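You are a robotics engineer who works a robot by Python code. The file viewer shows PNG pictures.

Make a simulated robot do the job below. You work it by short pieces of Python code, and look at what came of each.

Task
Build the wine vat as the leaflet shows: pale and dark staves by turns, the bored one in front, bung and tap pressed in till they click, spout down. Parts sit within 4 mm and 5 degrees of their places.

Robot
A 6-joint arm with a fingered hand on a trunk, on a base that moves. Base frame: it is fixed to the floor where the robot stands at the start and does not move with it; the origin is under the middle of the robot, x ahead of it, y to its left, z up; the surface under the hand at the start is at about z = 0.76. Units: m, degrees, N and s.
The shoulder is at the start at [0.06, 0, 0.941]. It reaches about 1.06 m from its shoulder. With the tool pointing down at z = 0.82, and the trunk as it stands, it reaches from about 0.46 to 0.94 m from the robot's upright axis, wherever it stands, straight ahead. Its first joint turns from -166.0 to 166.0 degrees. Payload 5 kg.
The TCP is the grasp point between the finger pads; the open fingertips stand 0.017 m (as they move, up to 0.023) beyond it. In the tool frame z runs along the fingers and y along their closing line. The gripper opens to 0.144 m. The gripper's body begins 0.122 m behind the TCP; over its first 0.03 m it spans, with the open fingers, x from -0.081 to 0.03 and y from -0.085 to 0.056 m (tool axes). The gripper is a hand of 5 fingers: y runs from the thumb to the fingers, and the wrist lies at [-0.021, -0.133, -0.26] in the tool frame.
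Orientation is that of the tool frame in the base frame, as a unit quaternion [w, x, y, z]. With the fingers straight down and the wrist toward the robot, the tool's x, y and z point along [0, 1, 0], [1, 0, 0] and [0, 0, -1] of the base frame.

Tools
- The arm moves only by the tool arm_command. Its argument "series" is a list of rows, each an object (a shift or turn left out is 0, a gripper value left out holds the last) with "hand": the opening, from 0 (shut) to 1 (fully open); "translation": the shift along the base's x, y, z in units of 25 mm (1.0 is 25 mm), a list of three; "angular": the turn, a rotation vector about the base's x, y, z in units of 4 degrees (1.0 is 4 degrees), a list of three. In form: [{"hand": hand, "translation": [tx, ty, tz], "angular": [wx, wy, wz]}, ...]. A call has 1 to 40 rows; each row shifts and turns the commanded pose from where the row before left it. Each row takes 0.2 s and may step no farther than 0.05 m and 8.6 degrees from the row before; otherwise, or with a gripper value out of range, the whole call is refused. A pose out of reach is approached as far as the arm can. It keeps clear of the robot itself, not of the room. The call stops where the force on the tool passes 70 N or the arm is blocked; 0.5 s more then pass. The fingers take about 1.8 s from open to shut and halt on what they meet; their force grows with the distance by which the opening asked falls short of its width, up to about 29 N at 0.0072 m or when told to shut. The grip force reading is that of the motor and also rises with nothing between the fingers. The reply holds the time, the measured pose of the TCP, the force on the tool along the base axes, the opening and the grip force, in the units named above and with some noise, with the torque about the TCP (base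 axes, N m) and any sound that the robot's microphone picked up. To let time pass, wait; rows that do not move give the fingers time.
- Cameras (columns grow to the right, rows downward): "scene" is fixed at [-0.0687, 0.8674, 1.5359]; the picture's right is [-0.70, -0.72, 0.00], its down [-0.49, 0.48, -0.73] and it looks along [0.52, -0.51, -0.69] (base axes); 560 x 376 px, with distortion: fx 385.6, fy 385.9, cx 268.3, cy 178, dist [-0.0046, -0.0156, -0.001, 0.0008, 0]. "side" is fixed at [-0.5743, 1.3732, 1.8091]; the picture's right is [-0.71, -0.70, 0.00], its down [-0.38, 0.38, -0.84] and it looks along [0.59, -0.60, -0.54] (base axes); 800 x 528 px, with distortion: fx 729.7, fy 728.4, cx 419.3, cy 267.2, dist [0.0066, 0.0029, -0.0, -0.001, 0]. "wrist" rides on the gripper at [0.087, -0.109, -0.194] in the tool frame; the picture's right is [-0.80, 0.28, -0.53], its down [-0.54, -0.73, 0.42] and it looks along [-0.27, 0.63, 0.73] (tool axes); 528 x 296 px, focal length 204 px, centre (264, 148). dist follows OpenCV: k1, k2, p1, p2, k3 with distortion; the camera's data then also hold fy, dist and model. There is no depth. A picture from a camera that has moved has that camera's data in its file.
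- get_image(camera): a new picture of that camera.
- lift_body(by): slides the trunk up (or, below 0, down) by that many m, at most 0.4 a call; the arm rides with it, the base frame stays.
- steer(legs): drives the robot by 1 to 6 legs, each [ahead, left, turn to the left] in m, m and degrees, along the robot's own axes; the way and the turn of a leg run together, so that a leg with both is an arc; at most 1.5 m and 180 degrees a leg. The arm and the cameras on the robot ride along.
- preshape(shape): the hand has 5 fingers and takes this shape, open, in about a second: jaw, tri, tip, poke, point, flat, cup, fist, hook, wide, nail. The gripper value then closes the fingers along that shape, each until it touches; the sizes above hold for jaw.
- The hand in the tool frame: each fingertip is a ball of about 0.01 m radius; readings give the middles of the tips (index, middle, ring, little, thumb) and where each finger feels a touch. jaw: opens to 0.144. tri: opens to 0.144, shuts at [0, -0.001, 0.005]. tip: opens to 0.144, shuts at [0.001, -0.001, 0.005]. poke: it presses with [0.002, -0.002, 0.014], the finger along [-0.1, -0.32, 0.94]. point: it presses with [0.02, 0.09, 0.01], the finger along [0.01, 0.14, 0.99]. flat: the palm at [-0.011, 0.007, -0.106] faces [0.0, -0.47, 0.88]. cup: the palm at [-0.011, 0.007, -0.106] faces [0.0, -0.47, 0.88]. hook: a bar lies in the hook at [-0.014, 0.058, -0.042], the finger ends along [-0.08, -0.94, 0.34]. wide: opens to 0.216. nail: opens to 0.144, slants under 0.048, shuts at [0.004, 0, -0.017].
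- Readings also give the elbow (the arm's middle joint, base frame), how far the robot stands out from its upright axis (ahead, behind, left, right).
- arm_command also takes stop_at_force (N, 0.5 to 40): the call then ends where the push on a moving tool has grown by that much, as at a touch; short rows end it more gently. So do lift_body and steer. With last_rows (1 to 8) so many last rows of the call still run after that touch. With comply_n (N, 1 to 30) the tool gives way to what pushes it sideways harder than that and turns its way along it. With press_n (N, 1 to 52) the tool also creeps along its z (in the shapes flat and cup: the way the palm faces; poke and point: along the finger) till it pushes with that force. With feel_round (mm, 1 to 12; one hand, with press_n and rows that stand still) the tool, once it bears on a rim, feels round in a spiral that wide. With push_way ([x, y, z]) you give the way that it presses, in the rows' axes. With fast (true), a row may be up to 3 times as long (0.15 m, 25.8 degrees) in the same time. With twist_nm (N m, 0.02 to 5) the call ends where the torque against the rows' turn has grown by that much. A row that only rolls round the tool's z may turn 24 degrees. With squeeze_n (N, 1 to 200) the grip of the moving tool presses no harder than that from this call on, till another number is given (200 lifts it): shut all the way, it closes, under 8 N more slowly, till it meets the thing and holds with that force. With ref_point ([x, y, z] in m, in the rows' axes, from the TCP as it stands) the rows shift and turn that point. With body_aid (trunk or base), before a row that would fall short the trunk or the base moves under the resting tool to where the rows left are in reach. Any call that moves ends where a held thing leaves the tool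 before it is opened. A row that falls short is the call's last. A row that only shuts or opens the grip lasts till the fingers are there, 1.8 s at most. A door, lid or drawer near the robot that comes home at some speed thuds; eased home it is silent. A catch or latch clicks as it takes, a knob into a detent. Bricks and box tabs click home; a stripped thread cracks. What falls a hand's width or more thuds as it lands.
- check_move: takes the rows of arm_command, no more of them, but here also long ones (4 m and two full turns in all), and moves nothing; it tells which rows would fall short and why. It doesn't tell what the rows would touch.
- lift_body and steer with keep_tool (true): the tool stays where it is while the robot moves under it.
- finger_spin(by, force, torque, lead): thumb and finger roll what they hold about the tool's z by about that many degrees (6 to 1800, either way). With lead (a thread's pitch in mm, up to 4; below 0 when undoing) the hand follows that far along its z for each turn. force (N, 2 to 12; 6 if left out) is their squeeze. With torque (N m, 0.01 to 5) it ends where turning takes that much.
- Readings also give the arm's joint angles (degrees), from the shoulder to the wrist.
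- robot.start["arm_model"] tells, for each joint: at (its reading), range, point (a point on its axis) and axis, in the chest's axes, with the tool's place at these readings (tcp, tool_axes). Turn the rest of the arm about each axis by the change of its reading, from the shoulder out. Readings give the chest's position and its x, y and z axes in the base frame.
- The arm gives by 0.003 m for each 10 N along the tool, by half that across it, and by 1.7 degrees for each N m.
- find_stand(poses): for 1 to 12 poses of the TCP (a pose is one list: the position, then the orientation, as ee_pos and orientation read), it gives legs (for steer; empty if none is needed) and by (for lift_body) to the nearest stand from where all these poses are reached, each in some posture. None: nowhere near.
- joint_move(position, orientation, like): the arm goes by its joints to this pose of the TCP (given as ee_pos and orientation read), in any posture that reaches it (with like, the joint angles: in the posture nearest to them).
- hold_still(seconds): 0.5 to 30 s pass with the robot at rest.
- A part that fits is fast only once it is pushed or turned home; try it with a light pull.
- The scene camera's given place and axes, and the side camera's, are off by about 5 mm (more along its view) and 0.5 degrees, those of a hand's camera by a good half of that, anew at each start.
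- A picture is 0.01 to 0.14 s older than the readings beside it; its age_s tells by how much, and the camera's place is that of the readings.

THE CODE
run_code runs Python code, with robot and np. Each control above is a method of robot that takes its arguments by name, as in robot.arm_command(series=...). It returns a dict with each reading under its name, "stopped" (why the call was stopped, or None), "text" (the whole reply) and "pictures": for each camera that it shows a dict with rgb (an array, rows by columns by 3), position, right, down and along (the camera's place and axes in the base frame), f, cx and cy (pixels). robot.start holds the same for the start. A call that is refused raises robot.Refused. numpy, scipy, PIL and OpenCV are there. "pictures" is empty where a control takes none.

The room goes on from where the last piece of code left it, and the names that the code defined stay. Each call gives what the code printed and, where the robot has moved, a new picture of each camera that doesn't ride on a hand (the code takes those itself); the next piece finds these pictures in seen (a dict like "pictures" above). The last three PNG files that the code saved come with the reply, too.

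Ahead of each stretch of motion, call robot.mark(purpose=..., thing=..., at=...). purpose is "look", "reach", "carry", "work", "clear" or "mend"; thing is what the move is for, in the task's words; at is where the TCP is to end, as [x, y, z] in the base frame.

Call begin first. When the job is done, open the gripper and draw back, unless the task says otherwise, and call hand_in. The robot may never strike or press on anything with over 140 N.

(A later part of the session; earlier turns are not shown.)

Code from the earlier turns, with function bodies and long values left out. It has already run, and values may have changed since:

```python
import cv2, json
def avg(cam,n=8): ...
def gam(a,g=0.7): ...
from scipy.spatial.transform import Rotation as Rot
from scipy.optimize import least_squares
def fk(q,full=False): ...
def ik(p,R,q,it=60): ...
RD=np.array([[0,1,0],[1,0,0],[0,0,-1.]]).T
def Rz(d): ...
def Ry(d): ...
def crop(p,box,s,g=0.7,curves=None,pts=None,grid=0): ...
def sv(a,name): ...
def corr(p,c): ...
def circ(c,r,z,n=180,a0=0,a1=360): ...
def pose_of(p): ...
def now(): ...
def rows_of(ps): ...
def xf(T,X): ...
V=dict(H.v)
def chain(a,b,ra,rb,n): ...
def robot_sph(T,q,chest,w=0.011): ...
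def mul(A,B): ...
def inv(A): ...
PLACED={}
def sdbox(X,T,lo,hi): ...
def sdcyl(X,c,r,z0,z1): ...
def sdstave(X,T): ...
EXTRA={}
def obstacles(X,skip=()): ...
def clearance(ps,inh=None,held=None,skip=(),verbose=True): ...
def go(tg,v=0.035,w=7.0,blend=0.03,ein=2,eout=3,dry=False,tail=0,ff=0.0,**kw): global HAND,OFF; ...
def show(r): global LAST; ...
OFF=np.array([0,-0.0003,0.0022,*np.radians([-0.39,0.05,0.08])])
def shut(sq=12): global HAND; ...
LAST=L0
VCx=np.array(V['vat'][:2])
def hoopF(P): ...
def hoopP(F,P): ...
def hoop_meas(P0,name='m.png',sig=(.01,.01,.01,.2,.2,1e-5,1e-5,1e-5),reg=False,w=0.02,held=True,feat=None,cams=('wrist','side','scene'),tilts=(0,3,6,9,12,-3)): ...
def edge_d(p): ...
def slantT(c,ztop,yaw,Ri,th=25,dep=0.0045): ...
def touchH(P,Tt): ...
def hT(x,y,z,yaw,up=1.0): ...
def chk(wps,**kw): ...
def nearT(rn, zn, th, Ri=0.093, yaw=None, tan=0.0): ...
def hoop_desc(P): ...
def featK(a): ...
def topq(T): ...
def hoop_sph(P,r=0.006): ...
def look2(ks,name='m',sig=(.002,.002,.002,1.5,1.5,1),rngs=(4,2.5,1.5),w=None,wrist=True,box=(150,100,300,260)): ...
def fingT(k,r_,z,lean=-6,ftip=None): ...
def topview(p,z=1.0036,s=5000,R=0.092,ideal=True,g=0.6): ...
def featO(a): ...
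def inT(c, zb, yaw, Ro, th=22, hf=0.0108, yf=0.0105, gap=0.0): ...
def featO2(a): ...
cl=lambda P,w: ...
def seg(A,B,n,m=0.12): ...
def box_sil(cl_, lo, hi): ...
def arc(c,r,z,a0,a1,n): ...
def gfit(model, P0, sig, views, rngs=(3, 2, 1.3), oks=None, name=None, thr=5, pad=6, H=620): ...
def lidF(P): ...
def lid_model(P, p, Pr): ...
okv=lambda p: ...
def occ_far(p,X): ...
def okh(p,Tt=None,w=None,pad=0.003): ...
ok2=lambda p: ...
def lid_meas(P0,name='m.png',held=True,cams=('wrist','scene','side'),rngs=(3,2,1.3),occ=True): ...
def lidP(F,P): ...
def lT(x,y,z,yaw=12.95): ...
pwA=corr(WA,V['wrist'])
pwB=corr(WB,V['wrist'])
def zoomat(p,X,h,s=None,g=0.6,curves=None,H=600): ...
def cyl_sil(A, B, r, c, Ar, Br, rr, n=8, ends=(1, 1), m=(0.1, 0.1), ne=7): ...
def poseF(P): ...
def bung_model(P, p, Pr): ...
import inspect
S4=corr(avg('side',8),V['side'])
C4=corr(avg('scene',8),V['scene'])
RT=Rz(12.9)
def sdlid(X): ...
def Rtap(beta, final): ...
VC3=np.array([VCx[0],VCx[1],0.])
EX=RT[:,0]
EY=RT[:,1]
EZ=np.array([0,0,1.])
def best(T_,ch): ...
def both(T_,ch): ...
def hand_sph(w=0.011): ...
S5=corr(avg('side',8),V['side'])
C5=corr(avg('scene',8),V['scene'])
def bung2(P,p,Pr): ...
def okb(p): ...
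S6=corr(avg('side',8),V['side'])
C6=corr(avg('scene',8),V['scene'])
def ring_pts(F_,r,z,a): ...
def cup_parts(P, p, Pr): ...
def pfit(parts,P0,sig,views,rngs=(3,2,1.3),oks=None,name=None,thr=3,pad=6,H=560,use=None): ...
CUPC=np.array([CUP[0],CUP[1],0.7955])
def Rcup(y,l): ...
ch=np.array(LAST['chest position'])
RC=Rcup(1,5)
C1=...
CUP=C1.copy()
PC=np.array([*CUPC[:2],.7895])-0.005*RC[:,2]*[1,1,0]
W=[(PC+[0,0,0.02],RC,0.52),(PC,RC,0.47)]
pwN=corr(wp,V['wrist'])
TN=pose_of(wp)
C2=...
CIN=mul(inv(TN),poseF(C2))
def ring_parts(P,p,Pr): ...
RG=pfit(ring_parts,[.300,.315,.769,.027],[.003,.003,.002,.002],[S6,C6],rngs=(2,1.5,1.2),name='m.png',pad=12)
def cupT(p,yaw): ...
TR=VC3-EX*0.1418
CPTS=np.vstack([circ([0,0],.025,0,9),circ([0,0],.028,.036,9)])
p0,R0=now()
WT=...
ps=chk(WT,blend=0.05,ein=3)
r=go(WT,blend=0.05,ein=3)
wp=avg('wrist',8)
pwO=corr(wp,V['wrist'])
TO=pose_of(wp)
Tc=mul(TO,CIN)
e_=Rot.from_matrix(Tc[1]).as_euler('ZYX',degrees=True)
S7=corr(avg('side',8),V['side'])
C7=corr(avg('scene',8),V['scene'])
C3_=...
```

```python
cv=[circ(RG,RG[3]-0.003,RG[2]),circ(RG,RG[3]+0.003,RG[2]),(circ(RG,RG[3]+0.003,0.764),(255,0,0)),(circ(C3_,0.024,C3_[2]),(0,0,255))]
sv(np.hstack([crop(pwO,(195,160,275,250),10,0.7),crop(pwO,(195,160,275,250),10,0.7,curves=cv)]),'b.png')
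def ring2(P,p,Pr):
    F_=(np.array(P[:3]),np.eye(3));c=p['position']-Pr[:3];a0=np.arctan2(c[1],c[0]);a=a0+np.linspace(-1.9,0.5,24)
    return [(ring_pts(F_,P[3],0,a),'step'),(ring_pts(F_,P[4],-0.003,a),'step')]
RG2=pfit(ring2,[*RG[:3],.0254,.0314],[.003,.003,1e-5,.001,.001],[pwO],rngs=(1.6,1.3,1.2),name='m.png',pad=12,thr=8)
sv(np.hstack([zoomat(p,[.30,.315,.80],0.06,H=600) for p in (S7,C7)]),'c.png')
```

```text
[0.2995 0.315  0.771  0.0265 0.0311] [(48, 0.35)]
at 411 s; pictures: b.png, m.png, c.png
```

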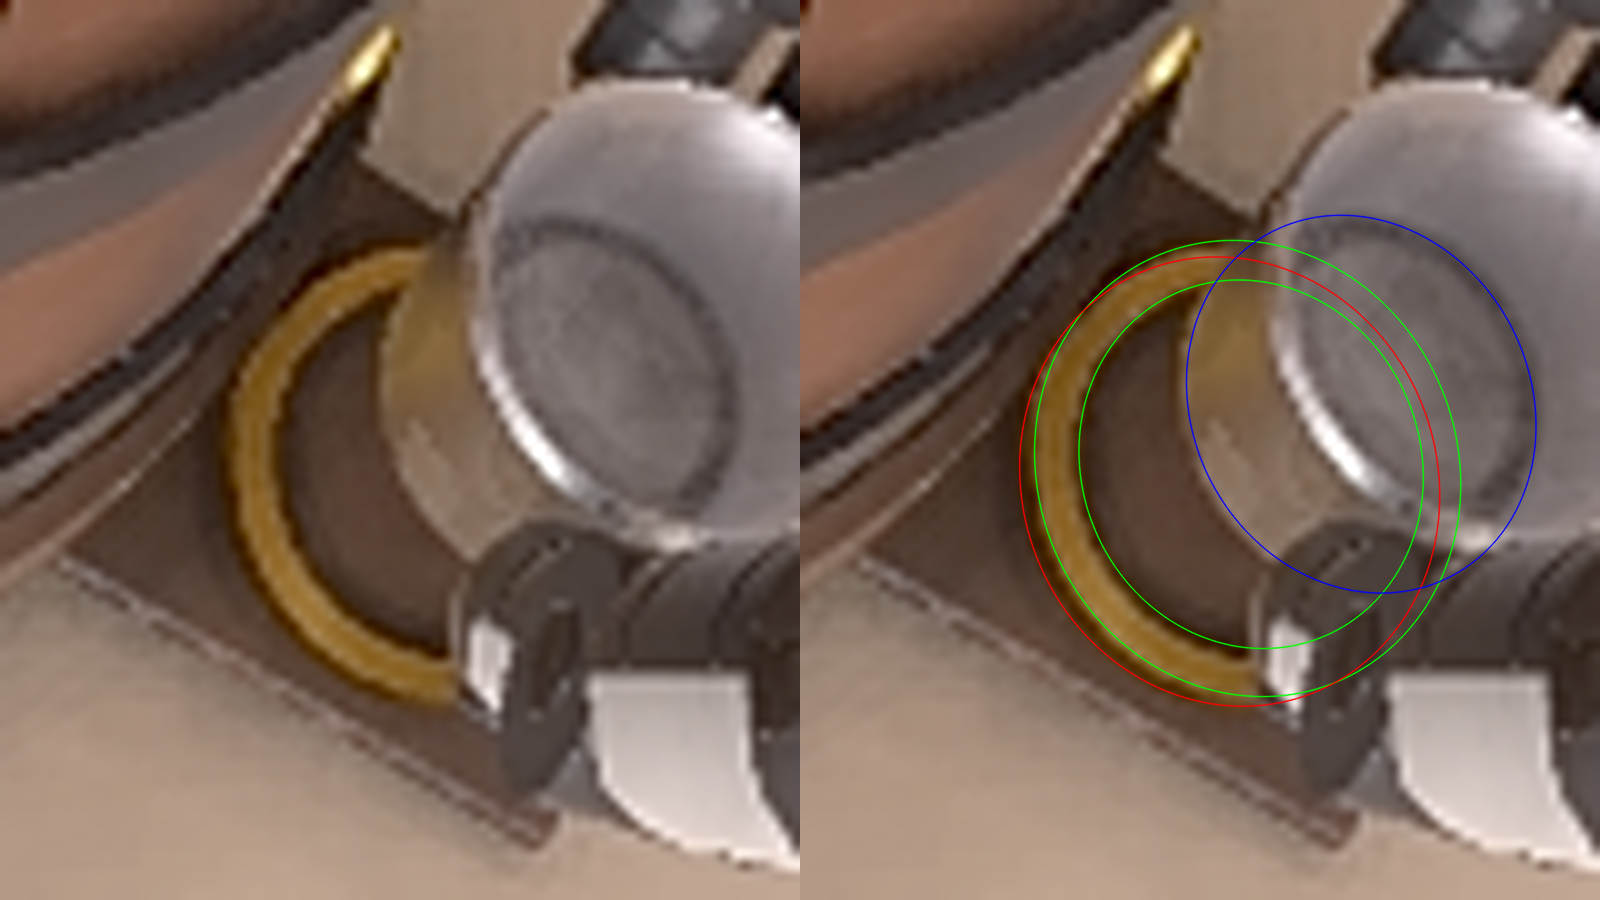

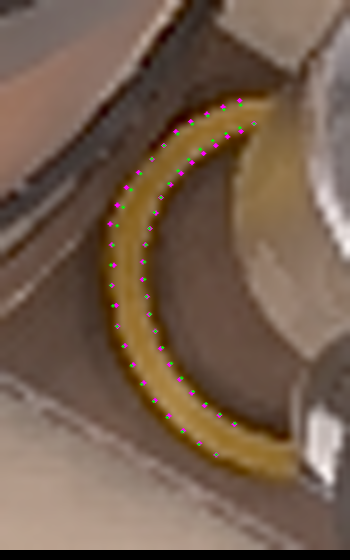

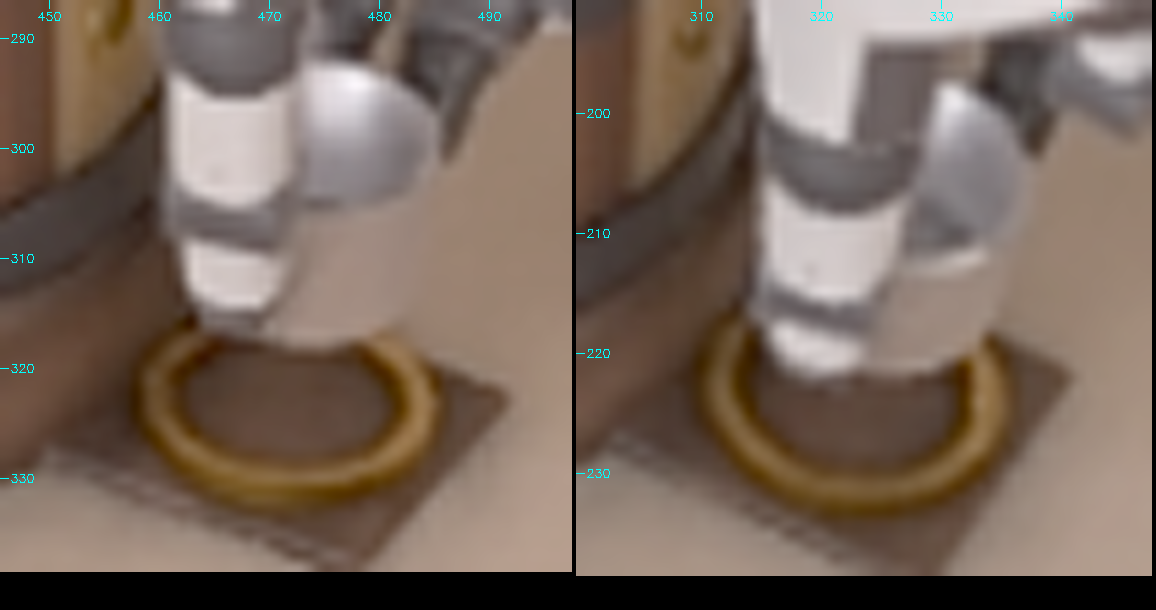

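```python
CIN=mul(inv(TO),poseF(C3_))
RC2=np.array([0.2997,0.315])
T1=cupT([*RC2,0.775],-73.5)
r=go([T1],v=0.014,ein=1,eout=2)
wp=avg('wrist',8);pwP=corr(wp,V['wrist']);TP=pose_of(wp)
Tc=mul(TP,CIN);print(Tc[0],Rot.from_matrix(Tc[1]).as_euler('ZYX',degrees=True))
def ring3(P,p,Pr):
    F_=(np.array(P[:3]),np.eye(3));c=p['position']-Pr[:3];a0=np.arctan2(c[1],c[0]);a=a0+np.linspace(-1.3,0.3,18)
    return [(ring_pts(F_,P[4],-0.003,a),'step')]
RG3=pfit(ring3,RG2,[.003,.003,1e-5,1e-5,1e-5],[pwP],rngs=(1.6,1.3,1.2),name='m.png',pad=22,thr=8)
```

```text
t=412.2  ee_pos=[0.2994, 0.3143, 0.8039] contact=[0.0, 0.6, -1.2] ft_torq=[-0.01, 0.03, -0.02] gripper=0.0462 finger_=11.8 joint a=[-69.5, 25.0, 0.0, 119.4, -49.7, 78.9, 139.3]
   touch: [[0.0099, 0.0233, 0.0042], [-0.0116, 0.0241, 0.005], -, -, [0.0, -0.0281, 0.0029]]
   off target mm [ 0.7 -1.2 -0.8] deg [-0.09 -0.1   0.13]
[0.3005 0.3138 0.7742] [-73.3722  -0.1178   0.0667]
[0.3001 0.3136 0.771  0.0265 0.0311] [(17, 0.44)]
at 412 s; pictures: scene, side, m.png
```

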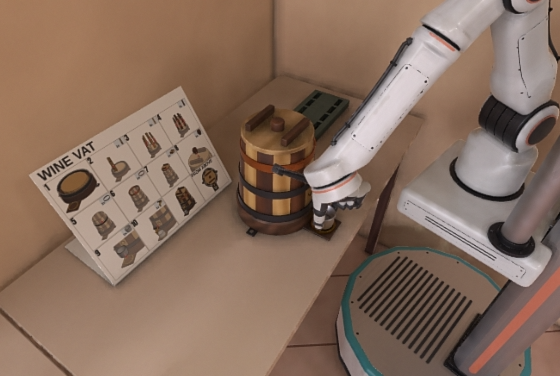

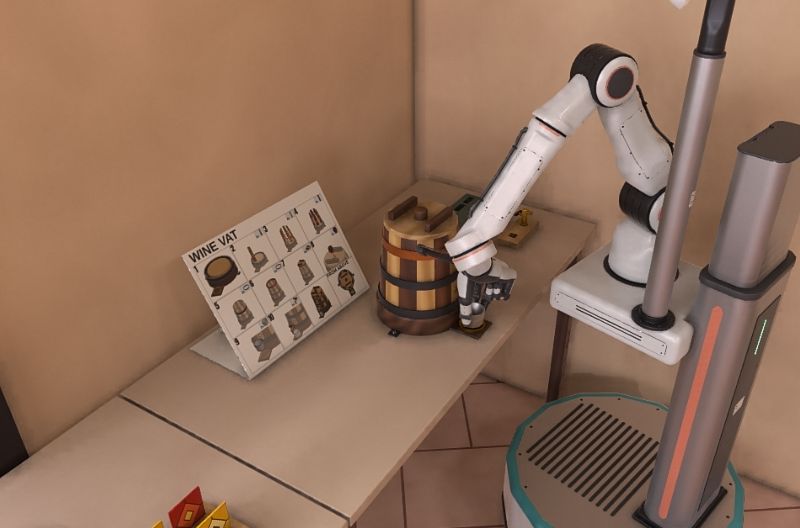

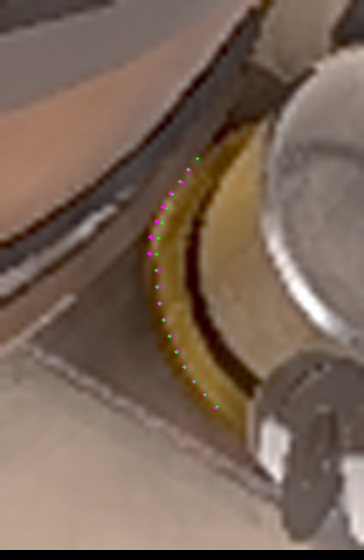

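```python
rows=[{'hand':0.0,'translation':[-0.0003/0.025,0,-0.003/0.025]}]+[{'hand':0.0,'translation':[0,0,-0.003/0.025]}]*2+[{'hand':0.0,'translation':[0,0,-0.002/0.025]}]*4
r=robot.arm_command(series=rows,stop_at_force=3.5);show(r)
wp=avg('wrist',8);pwQ=corr(wp,V['wrist']);TQ=pose_of(wp)
Tc=mul(TQ,CIN);e_=Rot.from_matrix(Tc[1]).as_euler('ZYX',degrees=True);print(Tc[0],e_)
C4_=pfit(cup_parts,np.r_[Tc[0],e_,C2[6:]],[.003,.003,.001,1e-4,2,2,1e-5,1e-5,1e-5,1e-5,1e-5],[pwQ],rngs=(3,2,1.3),name='m.png',oks=[okh(pwQ,TQ,pad=-0.002)],pad=20,use=[[0,2]])
S7=corr(avg('side',8),V['side']);C7=corr(avg('scene',8),V['scene'])
sv(np.hstack([zoomat(p,[.30,.315,.785],0.055,H=600) for p in (S7,C7)]),'c.png')
```

```text
t=413.8 STOP:stopped in row 5: the force on the tool changed by as much as was aske ee_pos=[0.2992, 0.3131, 0.7949] contact=[0.2, 1.1, -0.4] ft_torq=[0.0, -0.03, -0.02] gripper=0.0462 finger_=12.3 joint a=[-69.7, 26.1, 0.0, 119.5, -49.4, 77.7, 140.4]
   touch: [[0.0104, 0.0238, 0.0051], [-0.0109, 0.0239, 0.0049], -, -, [0.0, -0.0277, 0.0039]]
[0.2998 0.3137 0.7658] [-73.3855  -0.0131   0.0583]
[  0.3      0.3137   0.766  -73.3855  -0.2666   0.4952   0.0265   0.0353   0.0255   0.0201   0.0054] [(33, 0.4)]
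at 414 s; pictures: scene, side, m.png, c.png
```

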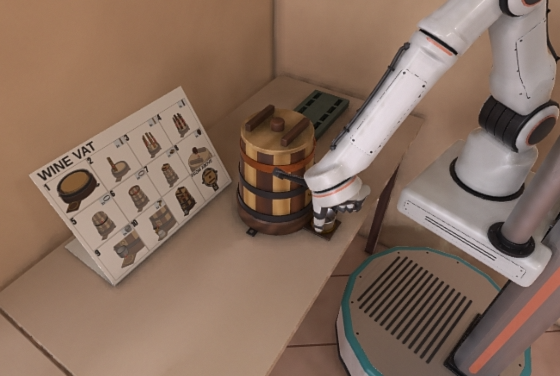

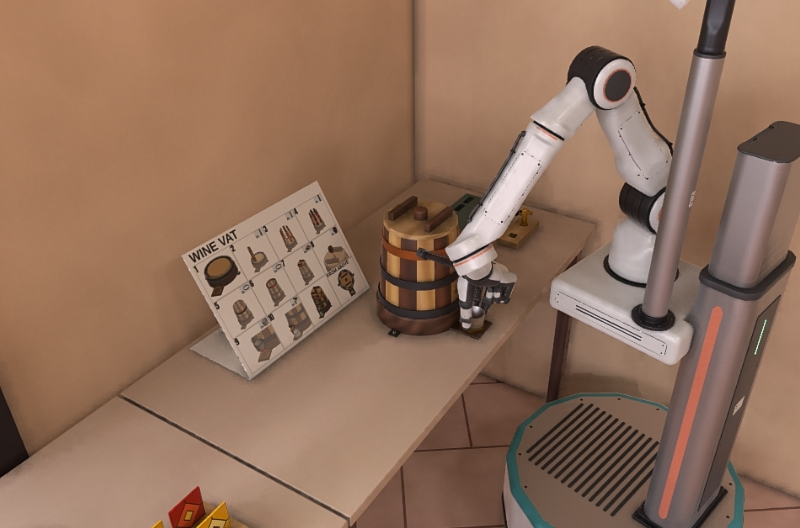

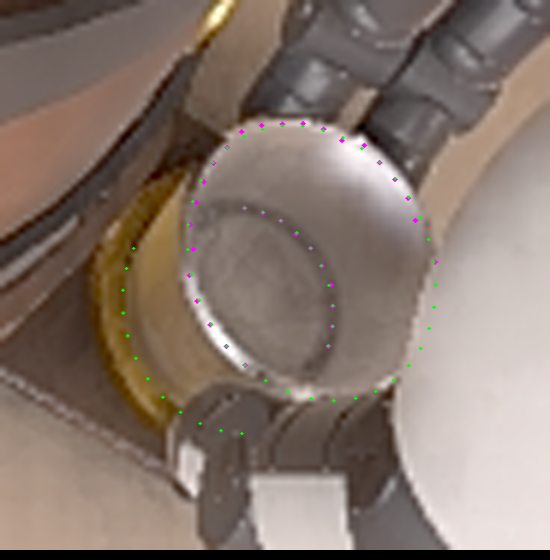

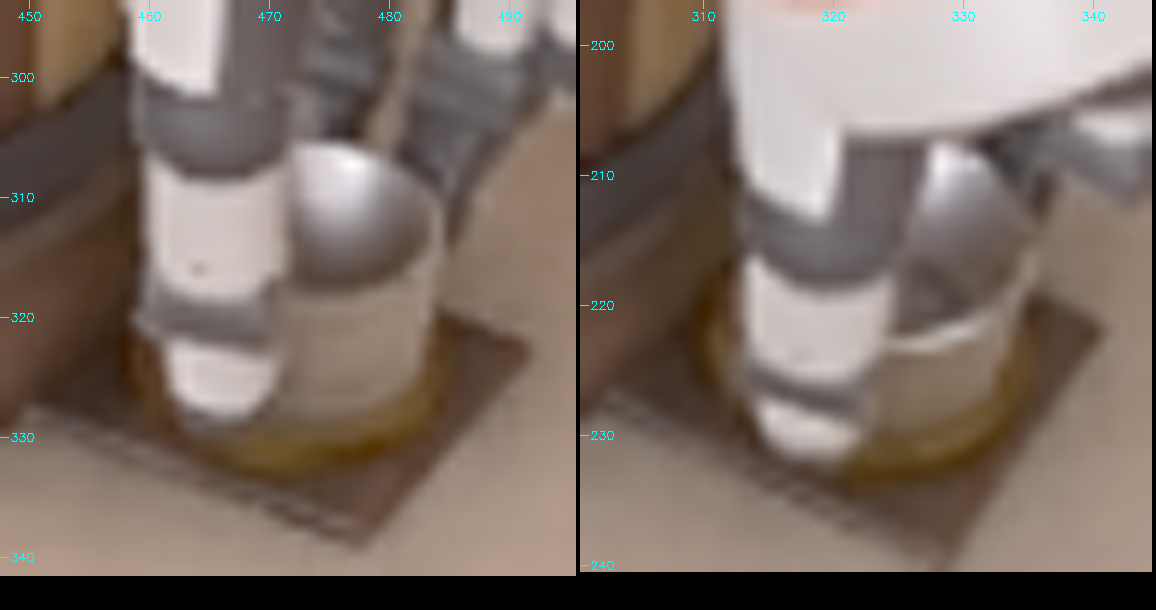

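```python
CUPC=np.array([0.3,0.3145,0.8015])
def rod(A,B,r,c,Ar,Br,rr,n=5,ends=(1,1),m=(.1,.1),ne=7): return cyl_sil(A,B,r,c,np.array(Ar,float),np.array(Br,float),rr,n=n,ends=ends,m=m,ne=ne)
def box_sil(cen,h,c,cr,hr,n=(2,5,2)):
    S=[];cen=np.array(cen,float);h=np.array(h,float);d=c-np.array(cr)
    vis=lambda ax,s: s*d[ax]>hr[ax]
    for ax in range(3):
        i,j=[k for k in range(3) if k!=ax]
        for si in (1,-1):
            for sj in (1,-1):
                if vis(i,si)!=vis(j,sj):
                    X=np.tile(cen,(n[ax],1));X[:,i]+=si*h[i];X[:,j]+=sj*h[j];X[:,ax]+=np.linspace(-1,1,n[ax]+2)[1:-1]*h[ax]*1.15
                    e=np.zeros(3);e[ax]=0.0005;S.append((X,X+e))
    return S
# shape: 6 r_flange,7 h_flange,8 r_body,9 L_body,10 r_spout,11 z_spout,12 L_spout,13 r_stem,14 z_stem,15 x_handle,16 half len,17 half x,18 half z,19 r_shank,20 L_shank
def tap_prims(P):
    return [('c',[0,0,0],[0,0,P[7]],P[6]),('c',[0,0,P[7]],[0,0,P[9]],P[8]),('c',[0,0,P[11]],[-P[12],0,P[11]],P[10]),('c',[0,0,P[14]],[P[15],0,P[14]],P[13]),('b',[P[15],0,P[14]],[P[17],P[16],P[18]]),('c',[0,0,-P[20]],[0,0,0],P[19])]
def prim_sd(pr,X):
    if pr[0]=='b': return sdbox(X,(np.array(pr[1]),np.eye(3)),-np.array(pr[2]),np.array(pr[2]))
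    A=np.array(pr[1],float);B=np.array(pr[2],float);L=np.linalg.norm(B-A);a=(B-A)/L;t=(X-A)@a;rr=np.linalg.norm(X-A-t[:,None]*a,axis=1)
    q=np.stack([rr-pr[3],np.abs(t-L/2)-L/2],1);return np.linalg.norm(np.maximum(q,0),axis=1)+np.minimum(q.max(1),0)
SHANK=False;_tc={}
def tap_local(P,Pr,c,cr):
    out=[]
    for k,(a,b) in enumerate(zip(tap_prims(P),tap_prims(Pr))):
        if k==5 and not SHANK: continue
        if a[0]=='b': S=box_sil(a[1],a[2],cr,b[1],b[2])
        else: S=rod(a[1],a[2],a[3],c,b[1],b[2],b[3],n=[0,8,5,4,0,5][k],ends=[(1,1),(0,1),(0,1),(0,0),0,(1,0)][k],ne=[10,8,5,5,0,7][k])
        X=np.vstack([s[0] for s in S]);out.append((X,np.vstack([s[1] for s in S]),np.full(len(X),k)))
    return [np.concatenate([o[j] for o in out]) for j in range(3)]
def tap_model(P,p,Pr):
    F_=poseF(P);c=xf(inv(F_),p['position'][None])[0];cr=xf(inv(poseF(Pr)),p['position'][None])[0]
    X,X2,k=tap_local(P,Pr,c,cr)
    key=(id(p),Pr.tobytes(),SHANK)
    if key not in _tc:
        Xr,_,kr=tap_local(Pr,Pr,cr,cr);d=cr-Xr;d/=np.linalg.norm(d,axis=1)[:,None];ok=np.ones(len(Xr),bool)
        for j,pr in enumerate(tap_prims(Pr)):
            if j==5 and not SHANK: continue
            dd=np.min([prim_sd(pr,Xr+d*t) for t in np.arange(-0.05,0.05,0.002)],0);ok&=(kr==j)|(dd>0.0008)
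        _tc[key]=ok
    ok=_tc[key]
    if len(ok)!=len(X): X,X2,k=tap_local(P,Pr,cr,cr)
    return xf(F_,X[ok]),xf(F_,X2[ok])
TP0=np.array([0.4968,-0.137,0.7794,12.9,0,0, .011,.002,.007,.046,.0045,.0415,.024,.0035,.0285,.0225,.015,.003,.003,.006,.016])
sg=np.array([.002,.002,1e-5,5,1,1, .001,.001,.001,.003,.001,.003,.002,.001,.003,.002,.002,.001,.001,1e-5,1e-5])
TAP0=gfit(tap_model,TP0,sg,[pwA,pwB,S4,C4],rngs=(3,2,1.5,1.2),name='m.png',H=700)
```

```text
[ 0.4968 -0.1358  0.7794 13.3365 -0.5572  0.569   0.011   0.0018  0.0077  0.0495  0.0035  0.0454  0.0239  0.0029  0.0292  0.0224  0.0152  0.0039  0.0032
  0.006   0.016 ] [(49, 0.57), (58, 0.31), (60, 0.23), (60, 0.3)]
at 414 s; pictures: m.png
```

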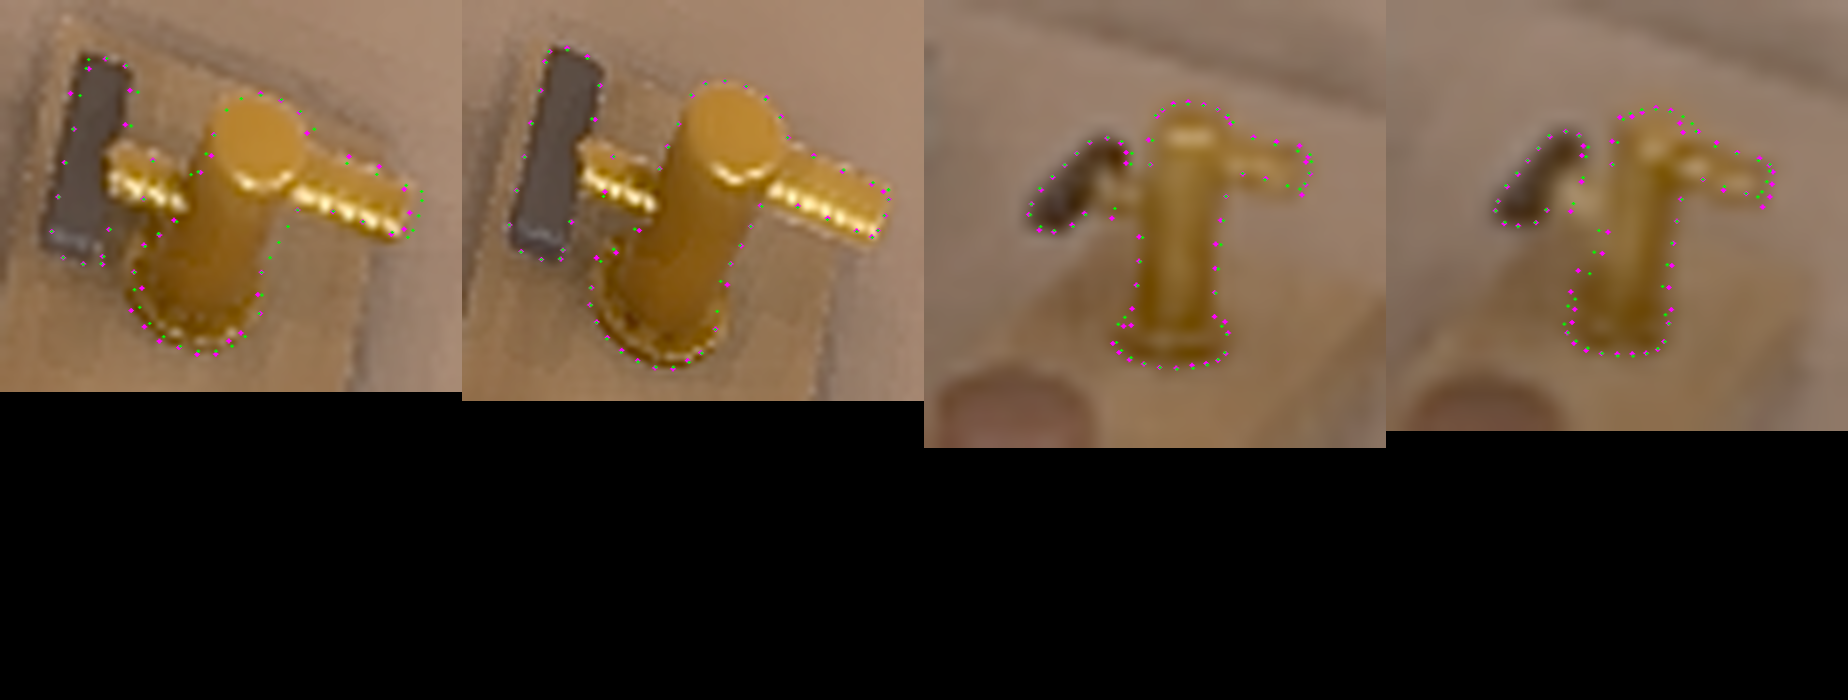

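```python
TAP0[10]=0.0042;TAP0[13]=0.0034
sgp=np.r_[.002,.002,1e-5,15,1,1,np.full(15,1e-6)]
for y0 in (13,0,-10,25):
    P=TAP0.copy();P[3]=y0
    T1_=gfit(tap_model,P,sgp,[S5,C5,S6,C6],rngs=(2,1.5,1.2),name='m.png' if y0==0 else None,H=600)
    if y0==0: TAP1=T1_
P=gfit(tap_model,TAP0,sgp,[S4,C4],rngs=(2,1.5,1.2))
XB=VC3-EX*0.097+EZ*0.852
sv(np.hstack([zoomat(p,XB,0.035,H=440) for p in (S5,C5,S6,C6)]),'b.png')
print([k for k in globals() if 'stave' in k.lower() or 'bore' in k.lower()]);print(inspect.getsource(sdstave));print(PLACED[0],VCx)
```

```text
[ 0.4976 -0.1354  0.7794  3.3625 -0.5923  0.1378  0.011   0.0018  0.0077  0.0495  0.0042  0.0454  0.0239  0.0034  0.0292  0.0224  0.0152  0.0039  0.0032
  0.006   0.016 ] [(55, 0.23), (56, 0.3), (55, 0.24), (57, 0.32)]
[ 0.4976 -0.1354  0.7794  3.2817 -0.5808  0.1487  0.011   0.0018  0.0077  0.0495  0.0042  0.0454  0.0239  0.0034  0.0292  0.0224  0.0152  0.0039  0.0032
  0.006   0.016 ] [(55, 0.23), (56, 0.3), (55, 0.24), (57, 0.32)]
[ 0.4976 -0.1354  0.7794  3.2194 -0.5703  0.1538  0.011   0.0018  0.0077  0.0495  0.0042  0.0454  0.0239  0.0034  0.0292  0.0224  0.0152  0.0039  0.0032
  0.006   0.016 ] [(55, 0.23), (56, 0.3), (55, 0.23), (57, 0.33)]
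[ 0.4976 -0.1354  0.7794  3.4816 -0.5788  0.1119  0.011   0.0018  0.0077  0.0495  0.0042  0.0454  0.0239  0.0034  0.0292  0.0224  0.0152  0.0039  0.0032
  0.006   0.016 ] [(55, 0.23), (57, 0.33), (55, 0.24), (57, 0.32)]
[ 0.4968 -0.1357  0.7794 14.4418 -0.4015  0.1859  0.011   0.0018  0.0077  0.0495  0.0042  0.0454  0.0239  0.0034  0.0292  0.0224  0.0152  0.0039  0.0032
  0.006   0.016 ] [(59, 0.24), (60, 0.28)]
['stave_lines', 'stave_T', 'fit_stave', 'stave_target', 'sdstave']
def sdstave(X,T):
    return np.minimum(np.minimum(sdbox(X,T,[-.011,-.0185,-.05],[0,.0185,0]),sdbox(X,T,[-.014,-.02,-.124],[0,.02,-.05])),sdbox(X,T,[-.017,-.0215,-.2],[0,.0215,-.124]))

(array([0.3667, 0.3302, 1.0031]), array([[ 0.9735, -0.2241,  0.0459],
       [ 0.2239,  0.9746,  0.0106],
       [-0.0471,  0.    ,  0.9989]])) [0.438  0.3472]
at 414 s; pictures: m.png, b.png
```

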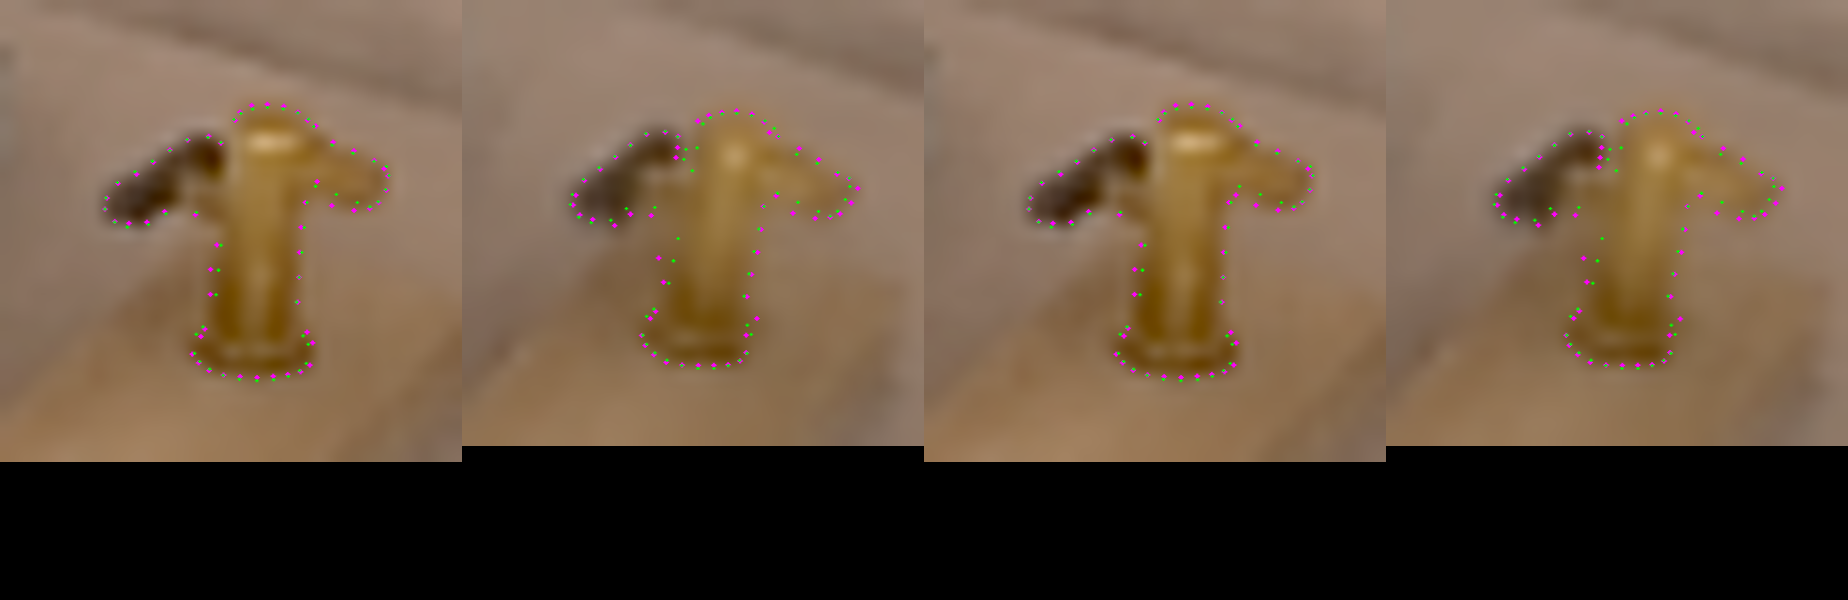

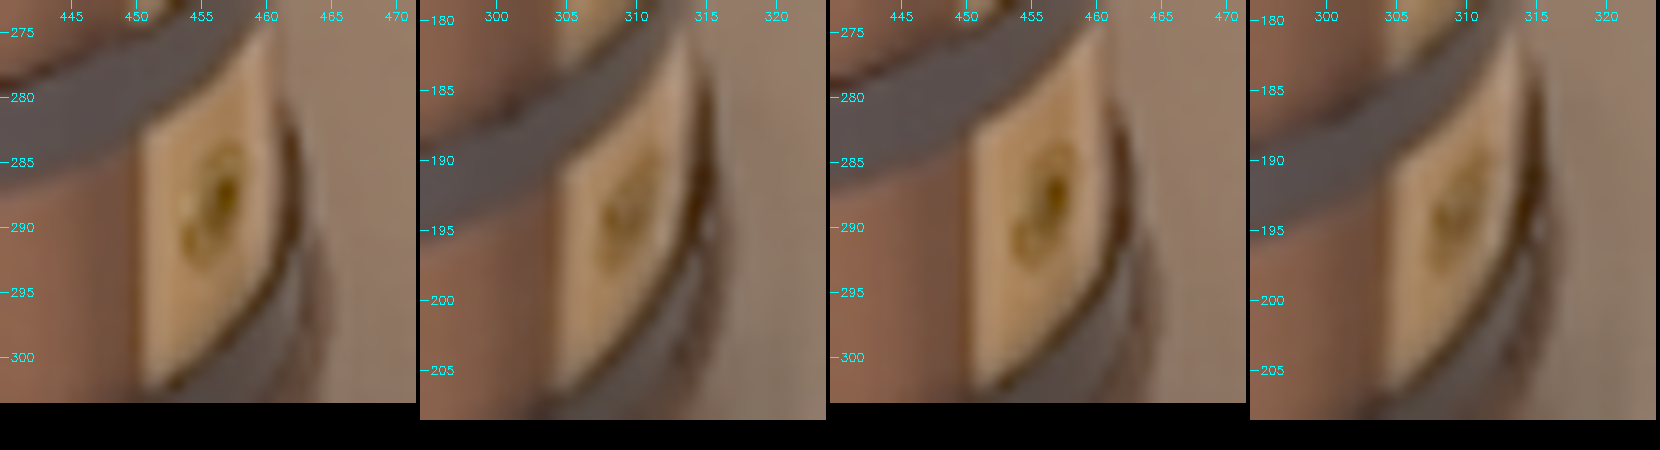

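```python
TAP1[3]=2.5;TAP1[4:6]=0
BETA=30;ZG=0.030
# tool pose in the tap frame
_R=Ry(BETA)@Rz(-90)@RD
TGR=(np.array([0,0,ZG])-_R@np.array([0.0005,0,0.0045]),_R)
Tpick=mul(poseF(TAP1),TGR);print(Tpick[0],both(Tpick,ch))
EXTRA['tap']=lambda X:np.min([prim_sd(pr,xf(inv(poseF(TAP1)),X)) for pr in tap_prims(TAP1)],0)
EXTRA['holder']=lambda X:sdbox(X,(np.array([.4885,-.0995,0]),RT),[-.025,-.064,.75],[.025,.064,.7796])
EXTRA['cup']=lambda X:sdcyl(X,CUPC,.028,.765,CUPC[2])
p0,R0=now();HAND=0.47
Rm=lambda y,b:Rz(y)@Ry(b)@Rz(-90)@RD
WP=[(p0+[-0.004,0,0.055],R0,0.47),([0.29,0.215,0.915],Rm(14,-4),0.5),([0.40,0.04,0.93],Rm(8,10),0.5),(Tpick[0]+[0.012,0.008,0.10],Tpick[1],0.5),(Tpick[0]+[0.006,0,0.06],Tpick[1],0.5)]
ps=chk(WP,blend=0.05);clearance(ps);HAND=0.0
TRI=False
for T_,w in ((Tpick,0.035),((Tpick[0]+[0.006,0,0.06],Tpick[1]),0.144)):
    q_=ik(T_[0]-ch,T_[1],np.array([-2,33,108,-69,82,74.]))[0];S=robot_sph(T_,q_,ch,w);D=obstacles(S[:,:3]);print(np.round(q_),sorted((round(1000*float((v_-S[:,3]).min())),k) for k,v_ in D.items())[:5])
TRI=True
```

```text
[ 0.4994 -0.1353  0.8135] [[0, 37, 101, -66, 89, 74], [0, 37, 101, 166, -89, -54]]
n=20 err=0.0000 minsv=0.113 margin=13 maxstep=7 end=[ -0.  31. 100. -68.  96.  67.]
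every row is in reach
fingertips at the last pose, as now bent (base frame): [[0.515, -0.166, 0.864], [0.494, -0.167, 0.876], [0.521, -0.127, 0.972], [0.51, -0.127, 0.987], [0.502, -0.099, 0.871]]
cup:2 cup:2 cup:14 lid:36 lid:39 lid:53 lid:61 lid:60 lid:58 lid:69 lid:85 lid:102 lid:125 tap:124 tap:100 tap:80 tap:69 tap:65 wallR:59 tap:48 tap:42
[ -0.  37. 101. -66.  89.  74.] [(7, 'tap'), (18, 'holder'), (38, 'table'), (64, 'wallR'), (71, 'rack')]
[ -0.  31. 100. -68.  96.  67.] [(39, 'wallR'), (72, 'tap'), (78, 'holder'), (98, 'table'), (99, 'rack')]
at 414 s; pictures: scene, side
```

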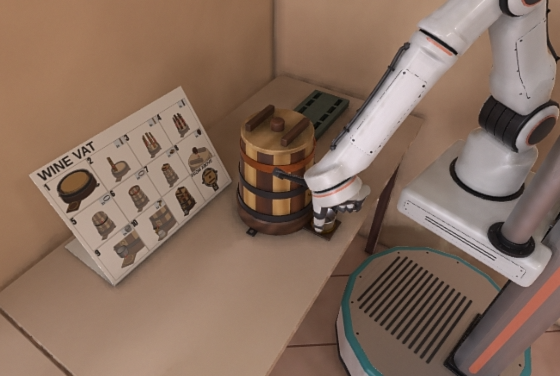

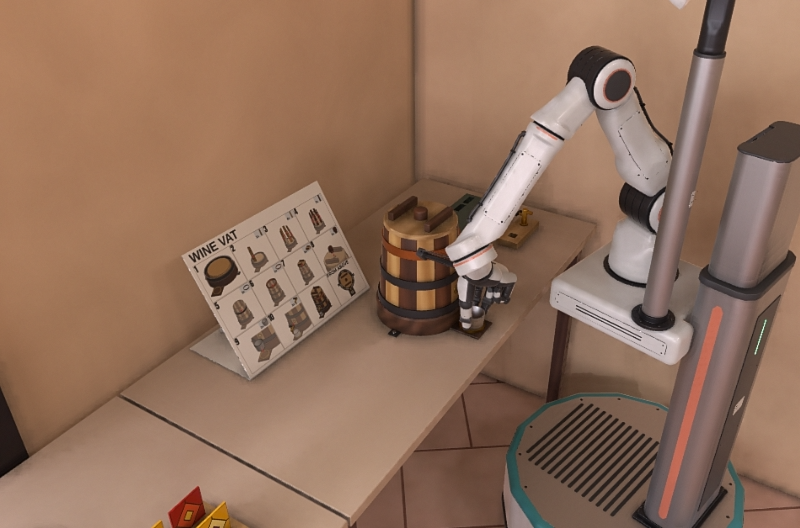

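```python
BORE=VC3-EX*0.0945-EY*0.001+EZ*0.852
def tapT(out,pitch=1.3,yaw=12.95,B=None):
    # tap frame with its flange 'out' before the bore's mouth
    R=Rz(yaw)@Ry(pitch-90);B=BORE if B is None else B
    return (B+R[:,2]*out,R)
print(np.round(tapT(0)[1],2))
Tin=mul(tapT(0),TGR);Tpre=mul(tapT(0.04),TGR)
q_l=ik(Tpick[0]+[0,0,0.06]-ch,Tpick[1],np.array([0,31,100,-68,96,67.]))[0]
q_p=ik(Tpre[0]-ch,Tpre[1],np.array([-96,33,129,-78,92,-151.]))[0];q_i=ik(Tin[0]-ch,Tin[1],q_p)[0]
print(np.round(q_l),np.round(q_p),np.round(q_i))
TRI=False
TPTS=np.array([[0,0,-.018],[0,0,0],[0,0,.05],[-.025,0,.045],[.026,.016,.029],[.026,-.016,.029]])
def jposes(qs):
    return [(fk(q_)[0]+ch,fk(q_)[1],0.0) for q_ in qs]
def jclear(qs,inh):
    out=[]
    for q_,a in zip(qs,jposes(qs)):
        S=robot_sph(a,q_,ch,0.013);D=obstacles(S[:,:3],('tap',));m=min((float((v_-S[:,3]).min()),k) for k,v_ in D.items())
        D=obstacles(xf(mul(a,inh),TPTS),('tap',));m2=min((float(v_.min()),k) for k,v_ in D.items())
        out.append('%s:%d/%s:%d'%(m[1],m[0]*1000,m2[1],m2[0]*1000))
    print(' '.join(out));print(np.round([a[0] for a in jposes(qs)][::2],3).tolist())
qs=[q_l+(q_p-q_l)*t for t in np.linspace(0,1,21)];jclear(qs,inv(TGR))
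jclear([q_p+(q_i-q_p)*t for t in np.linspace(0,1,4)],inv(TGR))
TRI=True
```

```text
[[ 0.02 -0.22 -0.97]
 [ 0.01  0.97 -0.22]
 [ 1.    0.    0.02]]
[ -0.  31. 101. -68.  95.  67.] [ -96.   32.  130.  -77.   92. -153.] [ -91.   32.  129.  -82.   90. -154.]
wallR:68/holder:41 holder:76/holder:40 holder:75/holder:43 holder:76/holder:50 p4:56/holder:67 lid:5/table:87 p3:-26/table:98 lid:-29/table:108 lid:-39/table:114 p2:-47/table:120 lid:-53/table:127 p0:-51/lid:125 p1:-33/lid:104 lid:-8/lid:78 p1:3/p2:52 p1:16/lid:32 p1:14/p2:19 lid:6/lid:20 p0:10/lid:2 p0:30/p1:1 cup:39/p0:19
[[0.499, -0.135, 0.874], [0.477, -0.069, 0.872], [0.451, -0.018, 0.878], [0.429, 0.021, 0.887], [0.416, 0.055, 0.898], [0.408, 0.092, 0.907], [0.401, 0.135, 0.91], [0.388, 0.184, 0.907], [0.363, 0.234, 0.895], [0.324, 0.278, 0.877], [0.274, 0.309, 0.855]]
cup:39/p0:19 cup:39/p0:5 p0:28/p0:-7 p0:14/p0:-2
[[0.274, 0.309, 0.855], [0.3, 0.315, 0.855]]
at 414 s; pictures: none, as the robot has not moved
```

```python
from scipy.optimize import minimize
TRI=False
HS=hand_sph(0.013)
def fastclear(q_,inh):
    p,R,pts,_=fk(q_,True);p=p+ch;pts=pts+ch
    S=HS.copy();S[:,:3]=xf((p,R),S[:,:3]);A=np.vstack([chain(pts[i],pts[i+1],.05,.05,n) for i,n in ((3,6),(4,3))])
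    Tt=np.hstack([xf(mul((p,R),inh),TPTS),np.full((len(TPTS),1),0.004)]);S=np.vstack([S,A,Tt]);X=S[:,:3]
    d=np.minimum.reduce([sdcyl(X,VC3,.097,.7,1.035),X[:,2]-.80,EXTRA['wallR'](X)])-S[:,3]
    own=(np.linalg.norm(X[:len(HS),:2],axis=1)-S[:len(HS),3]).min()
    return d.min(),own,p
def bez(qa,c1,c2,qb,t):
    t=t[:,None];return (1-t)**3*qa+3*(1-t)**2*t*c1+3*(1-t)*t**2*c2+t**3*qb
def plan_swing(qa,qb,inh,x0=None):
    ts=np.linspace(0,1,19);need=np.interp(ts,[0,.15,.75,1],[.02,.06,.06,.005])
    def cost(x):
        qs=bez(qa,qa+(qb-qa)/3+x[:6],qa+2*(qb-qa)/3+x[6:],qb,ts);o=[fastclear(q_,inh) for q_ in qs]
        d=np.array([a[0] for a in o]);own=np.array([a[1] for a in o]);P=np.array([a[2] for a in o])
        lim=np.maximum(0,qs[:,2]-143)
        return np.concatenate([np.diff(P,axis=0).ravel()*4,np.diff(qs,axis=0).ravel()*0.006,np.maximum(0,need-d)*60,np.maximum(0,0.27-own)*40,lim*0.2,np.maximum(0,-99-qs[:,0])*0.2])
    x0=np.array([0,-25,5,0,0,0,-10,-30,0,0,0,0.]) if x0 is None else x0
    s=least_squares(cost,x0,diff_step=None,x_scale=10,max_nfev=25);x=s.x
    return x,(lambda t:bez(qa,qa+(qb-qa)/3+x[:6],qa+2*(qb-qa)/3+x[6:],qb,t))
import time;t0=time.time()
Tpre=mul(tapT(0.045),TGR);q_p=ik(Tpre[0]-ch,Tpre[1],q_p)[0]
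XS,fq=plan_swing(q_l,q_p,inv(TGR));print(np.round(XS),time.time()-t0)
qs=fq(np.linspace(0,1,21));jclear(qs,inv(TGR));print(np.round(qs[::2]))
TRI=True
```

```text
[ 19. -62.  34.  21. -21. -15. -18. -57. -14.  36.  28.  21.] 3.3050153255462646
wallR:68/holder:41 wallR:100/holder:79 wallR:134/holder:113 lid:161/holder:144 lid:137/holder:176 lid:133/table:204 lid:135/lid:204 lid:127/p2:183 lid:101/p2:171 lid:81/p2:163 lid:79/p1:161 lid:75/lid:160 lid:83/lid:145 lid:80/lid:130 lid:85/lid:115 lid:99/lid:102 p0:96/p0:91 p0:79/lid:84 lid:66/lid:53 lid:62/p0:34 cup:39/p0:24
[[0.499, -0.135, 0.874], [0.455, -0.077, 0.943], [0.413, -0.018, 0.991], [0.374, 0.038, 1.025], [0.338, 0.089, 1.049], [0.305, 0.133, 1.063], [0.28, 0.172, 1.067], [0.266, 0.211, 1.055], [0.262, 0.253, 1.022], [0.265, 0.294, 0.959], [0.269, 0.307, 0.856]]
[[  -0.   31.  101.  -68.   95.   67.]
 [  -6.   14.  112.  -62.   90.   42.]
 [ -14.    1.  119.  -58.   89.   19.]
 [ -24.   -7.  122.  -54.   90.   -2.]
 [ -36.  -12.  123.  -52.   93.  -21.]
 [ -48.  -13.  123.  -51.   96.  -41.]
 [ -61.  -11.  122.  -51.   99.  -60.]
 [ -73.   -5.  121.  -54.  101.  -80.]
 [ -83.    4.  122.  -59.  101. -102.]
 [ -91.   16.  125.  -66.   98. -126.]
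 [ -97.   32.  130.  -77.   92. -153.]]
at 414 s; pictures: none, as the robot has not moved
```

```python
p0,R0=now()
chainp=[(p0,R0,0.0)]+[(np.array(a[0],float),a[1],0.0) for a in WP]+[(Tpick[0],Tpick[1],0.0)]+jposes(fq(np.linspace(0,1,27)))+[(Tin[0],Tin[1],0.0),(Tin[0]+EX*0.01,Tin[1],0.0)]
r_=robot.check_move(series=rows_of(chainp));print(r_['text'])
```

```text
every row is in reach
fingertips at the last pose, as now bent (base frame): [[0.34, 0.292, 0.862], [0.328, 0.289, 0.842], [0.226, 0.305, 0.873], [0.211, 0.302, 0.862], [0.318, 0.356, 0.853]]
at 414 s; pictures: scene, side
```

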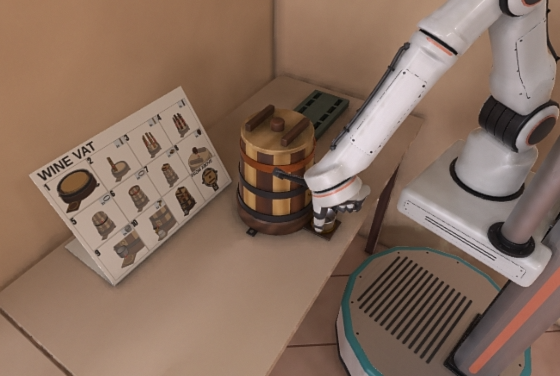

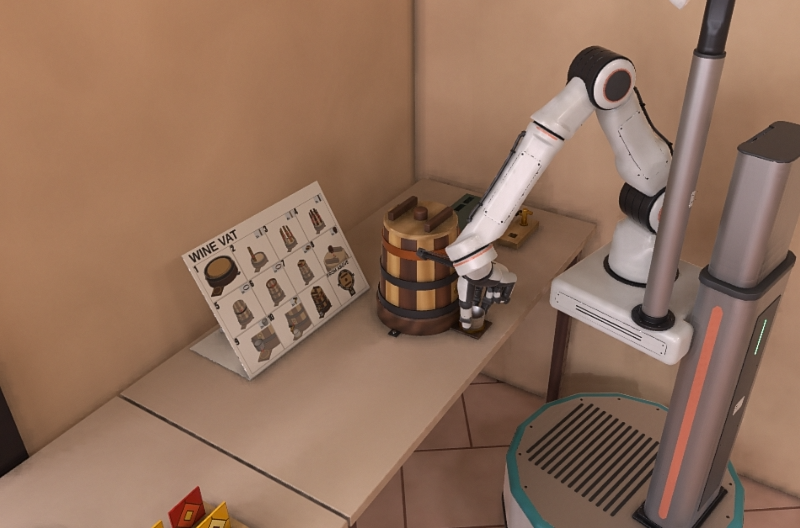

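```python
robot.mark(purpose='clear',thing='cup',at=[0.296,0.314,0.85])
r=robot.arm_command(series=[{'hand':0.47}]);HAND=0.47;show(r)
robot.mark(purpose='reach',thing='tap',at=[float(a) for a in Tpick[0]])
p0,R0=now()
WP=[(p0+[-0.004,0,0.06],R0,0.47),([0.29,0.215,0.915],Rm(14,-4),0.5),([0.40,0.04,0.93],Rm(8,10),0.5),(Tpick[0]+[0.010,0.010,0.095],Tpick[1],0.5),(Tpick[0]+[0.006,0,0.055],Tpick[1],0.5)]
r=go(WP,blend=0.04)
if not r['stopped']:
    r=robot.preshape(shape='tip');HAND=1.0;TRI=False;show(r)
wp=avg('wrist',8);pwR=corr(wp,V['wrist']);TRr=pose_of(wp)
sv(cv2.resize(gam(pwR['rgb'],0.7),None,fx=3,fy=3,interpolation=cv2.INTER_CUBIC),'w.png')
S8=corr(avg('side',8),V['side']);C8=corr(avg('scene',8),V['scene'])
TAP2=gfit(tap_model,TAP1,sgp,[pwR],rngs=(3,2,1.5,1.2),name='m.png',H=600,oks=[okh(pwR,TRr)])
sv(np.hstack([zoomat(p,[.31,.318,.81],0.07,H=600) for p in (S8,C8)]),'c.png')
print(LAST['fingertips'])
```

```text
t=415.5  ee_pos=[0.2995, 0.3135, 0.7947] contact=[0.4, 0.1, -0.4] ft_torq=[0.04, -0.02, -0.01] gripper=0.0674 finger_=0.1 joint a=[-69.7, 26.1, 0.0, 119.4, -49.4, 77.7, 140.4]
   mean force: [-0.06, -0.26, 0.33]
t=420.1  ee_pos=[0.503, -0.136, 0.8699] contact=[-0.6, 0.0, 0.9] ft_torq=[0.01, -0.03, 0.0] gripper=0.0706 finger_=0.1 joint a=[-0.2, 31.3, 0.0, 100.7, -67.6, 95.2, 67.3]
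   off target mm [-3.1 -0.9  0.7] deg [ 0.14  0.1  -0.06]
t=420.9  ee_pos=[0.5043, -0.135, 0.8691] contact=[0.3, -0.9, -0.9] ft_torq=[-0.02, 0.02, -0.02] gripper=0.1293 finger_=0.1 joint a=[-0.2, 31.4, 0.0, 100.6, -67.6, 95.2, 67.3]
[ 0.498  -0.1367  0.7794  3.9431  0.1119 -0.3868  0.011   0.0018  0.0077  0.0495  0.0042  0.0454  0.0239  0.0034  0.0292  0.0224  0.0152  0.0039  0.0032
  0.006   0.016 ] [(46, 0.31)]
[[0.0005, 0.0827, 0.0045], [-0.0133, -0.0065, -0.0621], [-0.0349, -0.0102, -0.0788], [-0.0521, -0.0124, -0.0866], [0.0002, -0.0822, 0.0026]]
at 421 s; pictures: scene, side, w.png, m.png, c.png
```

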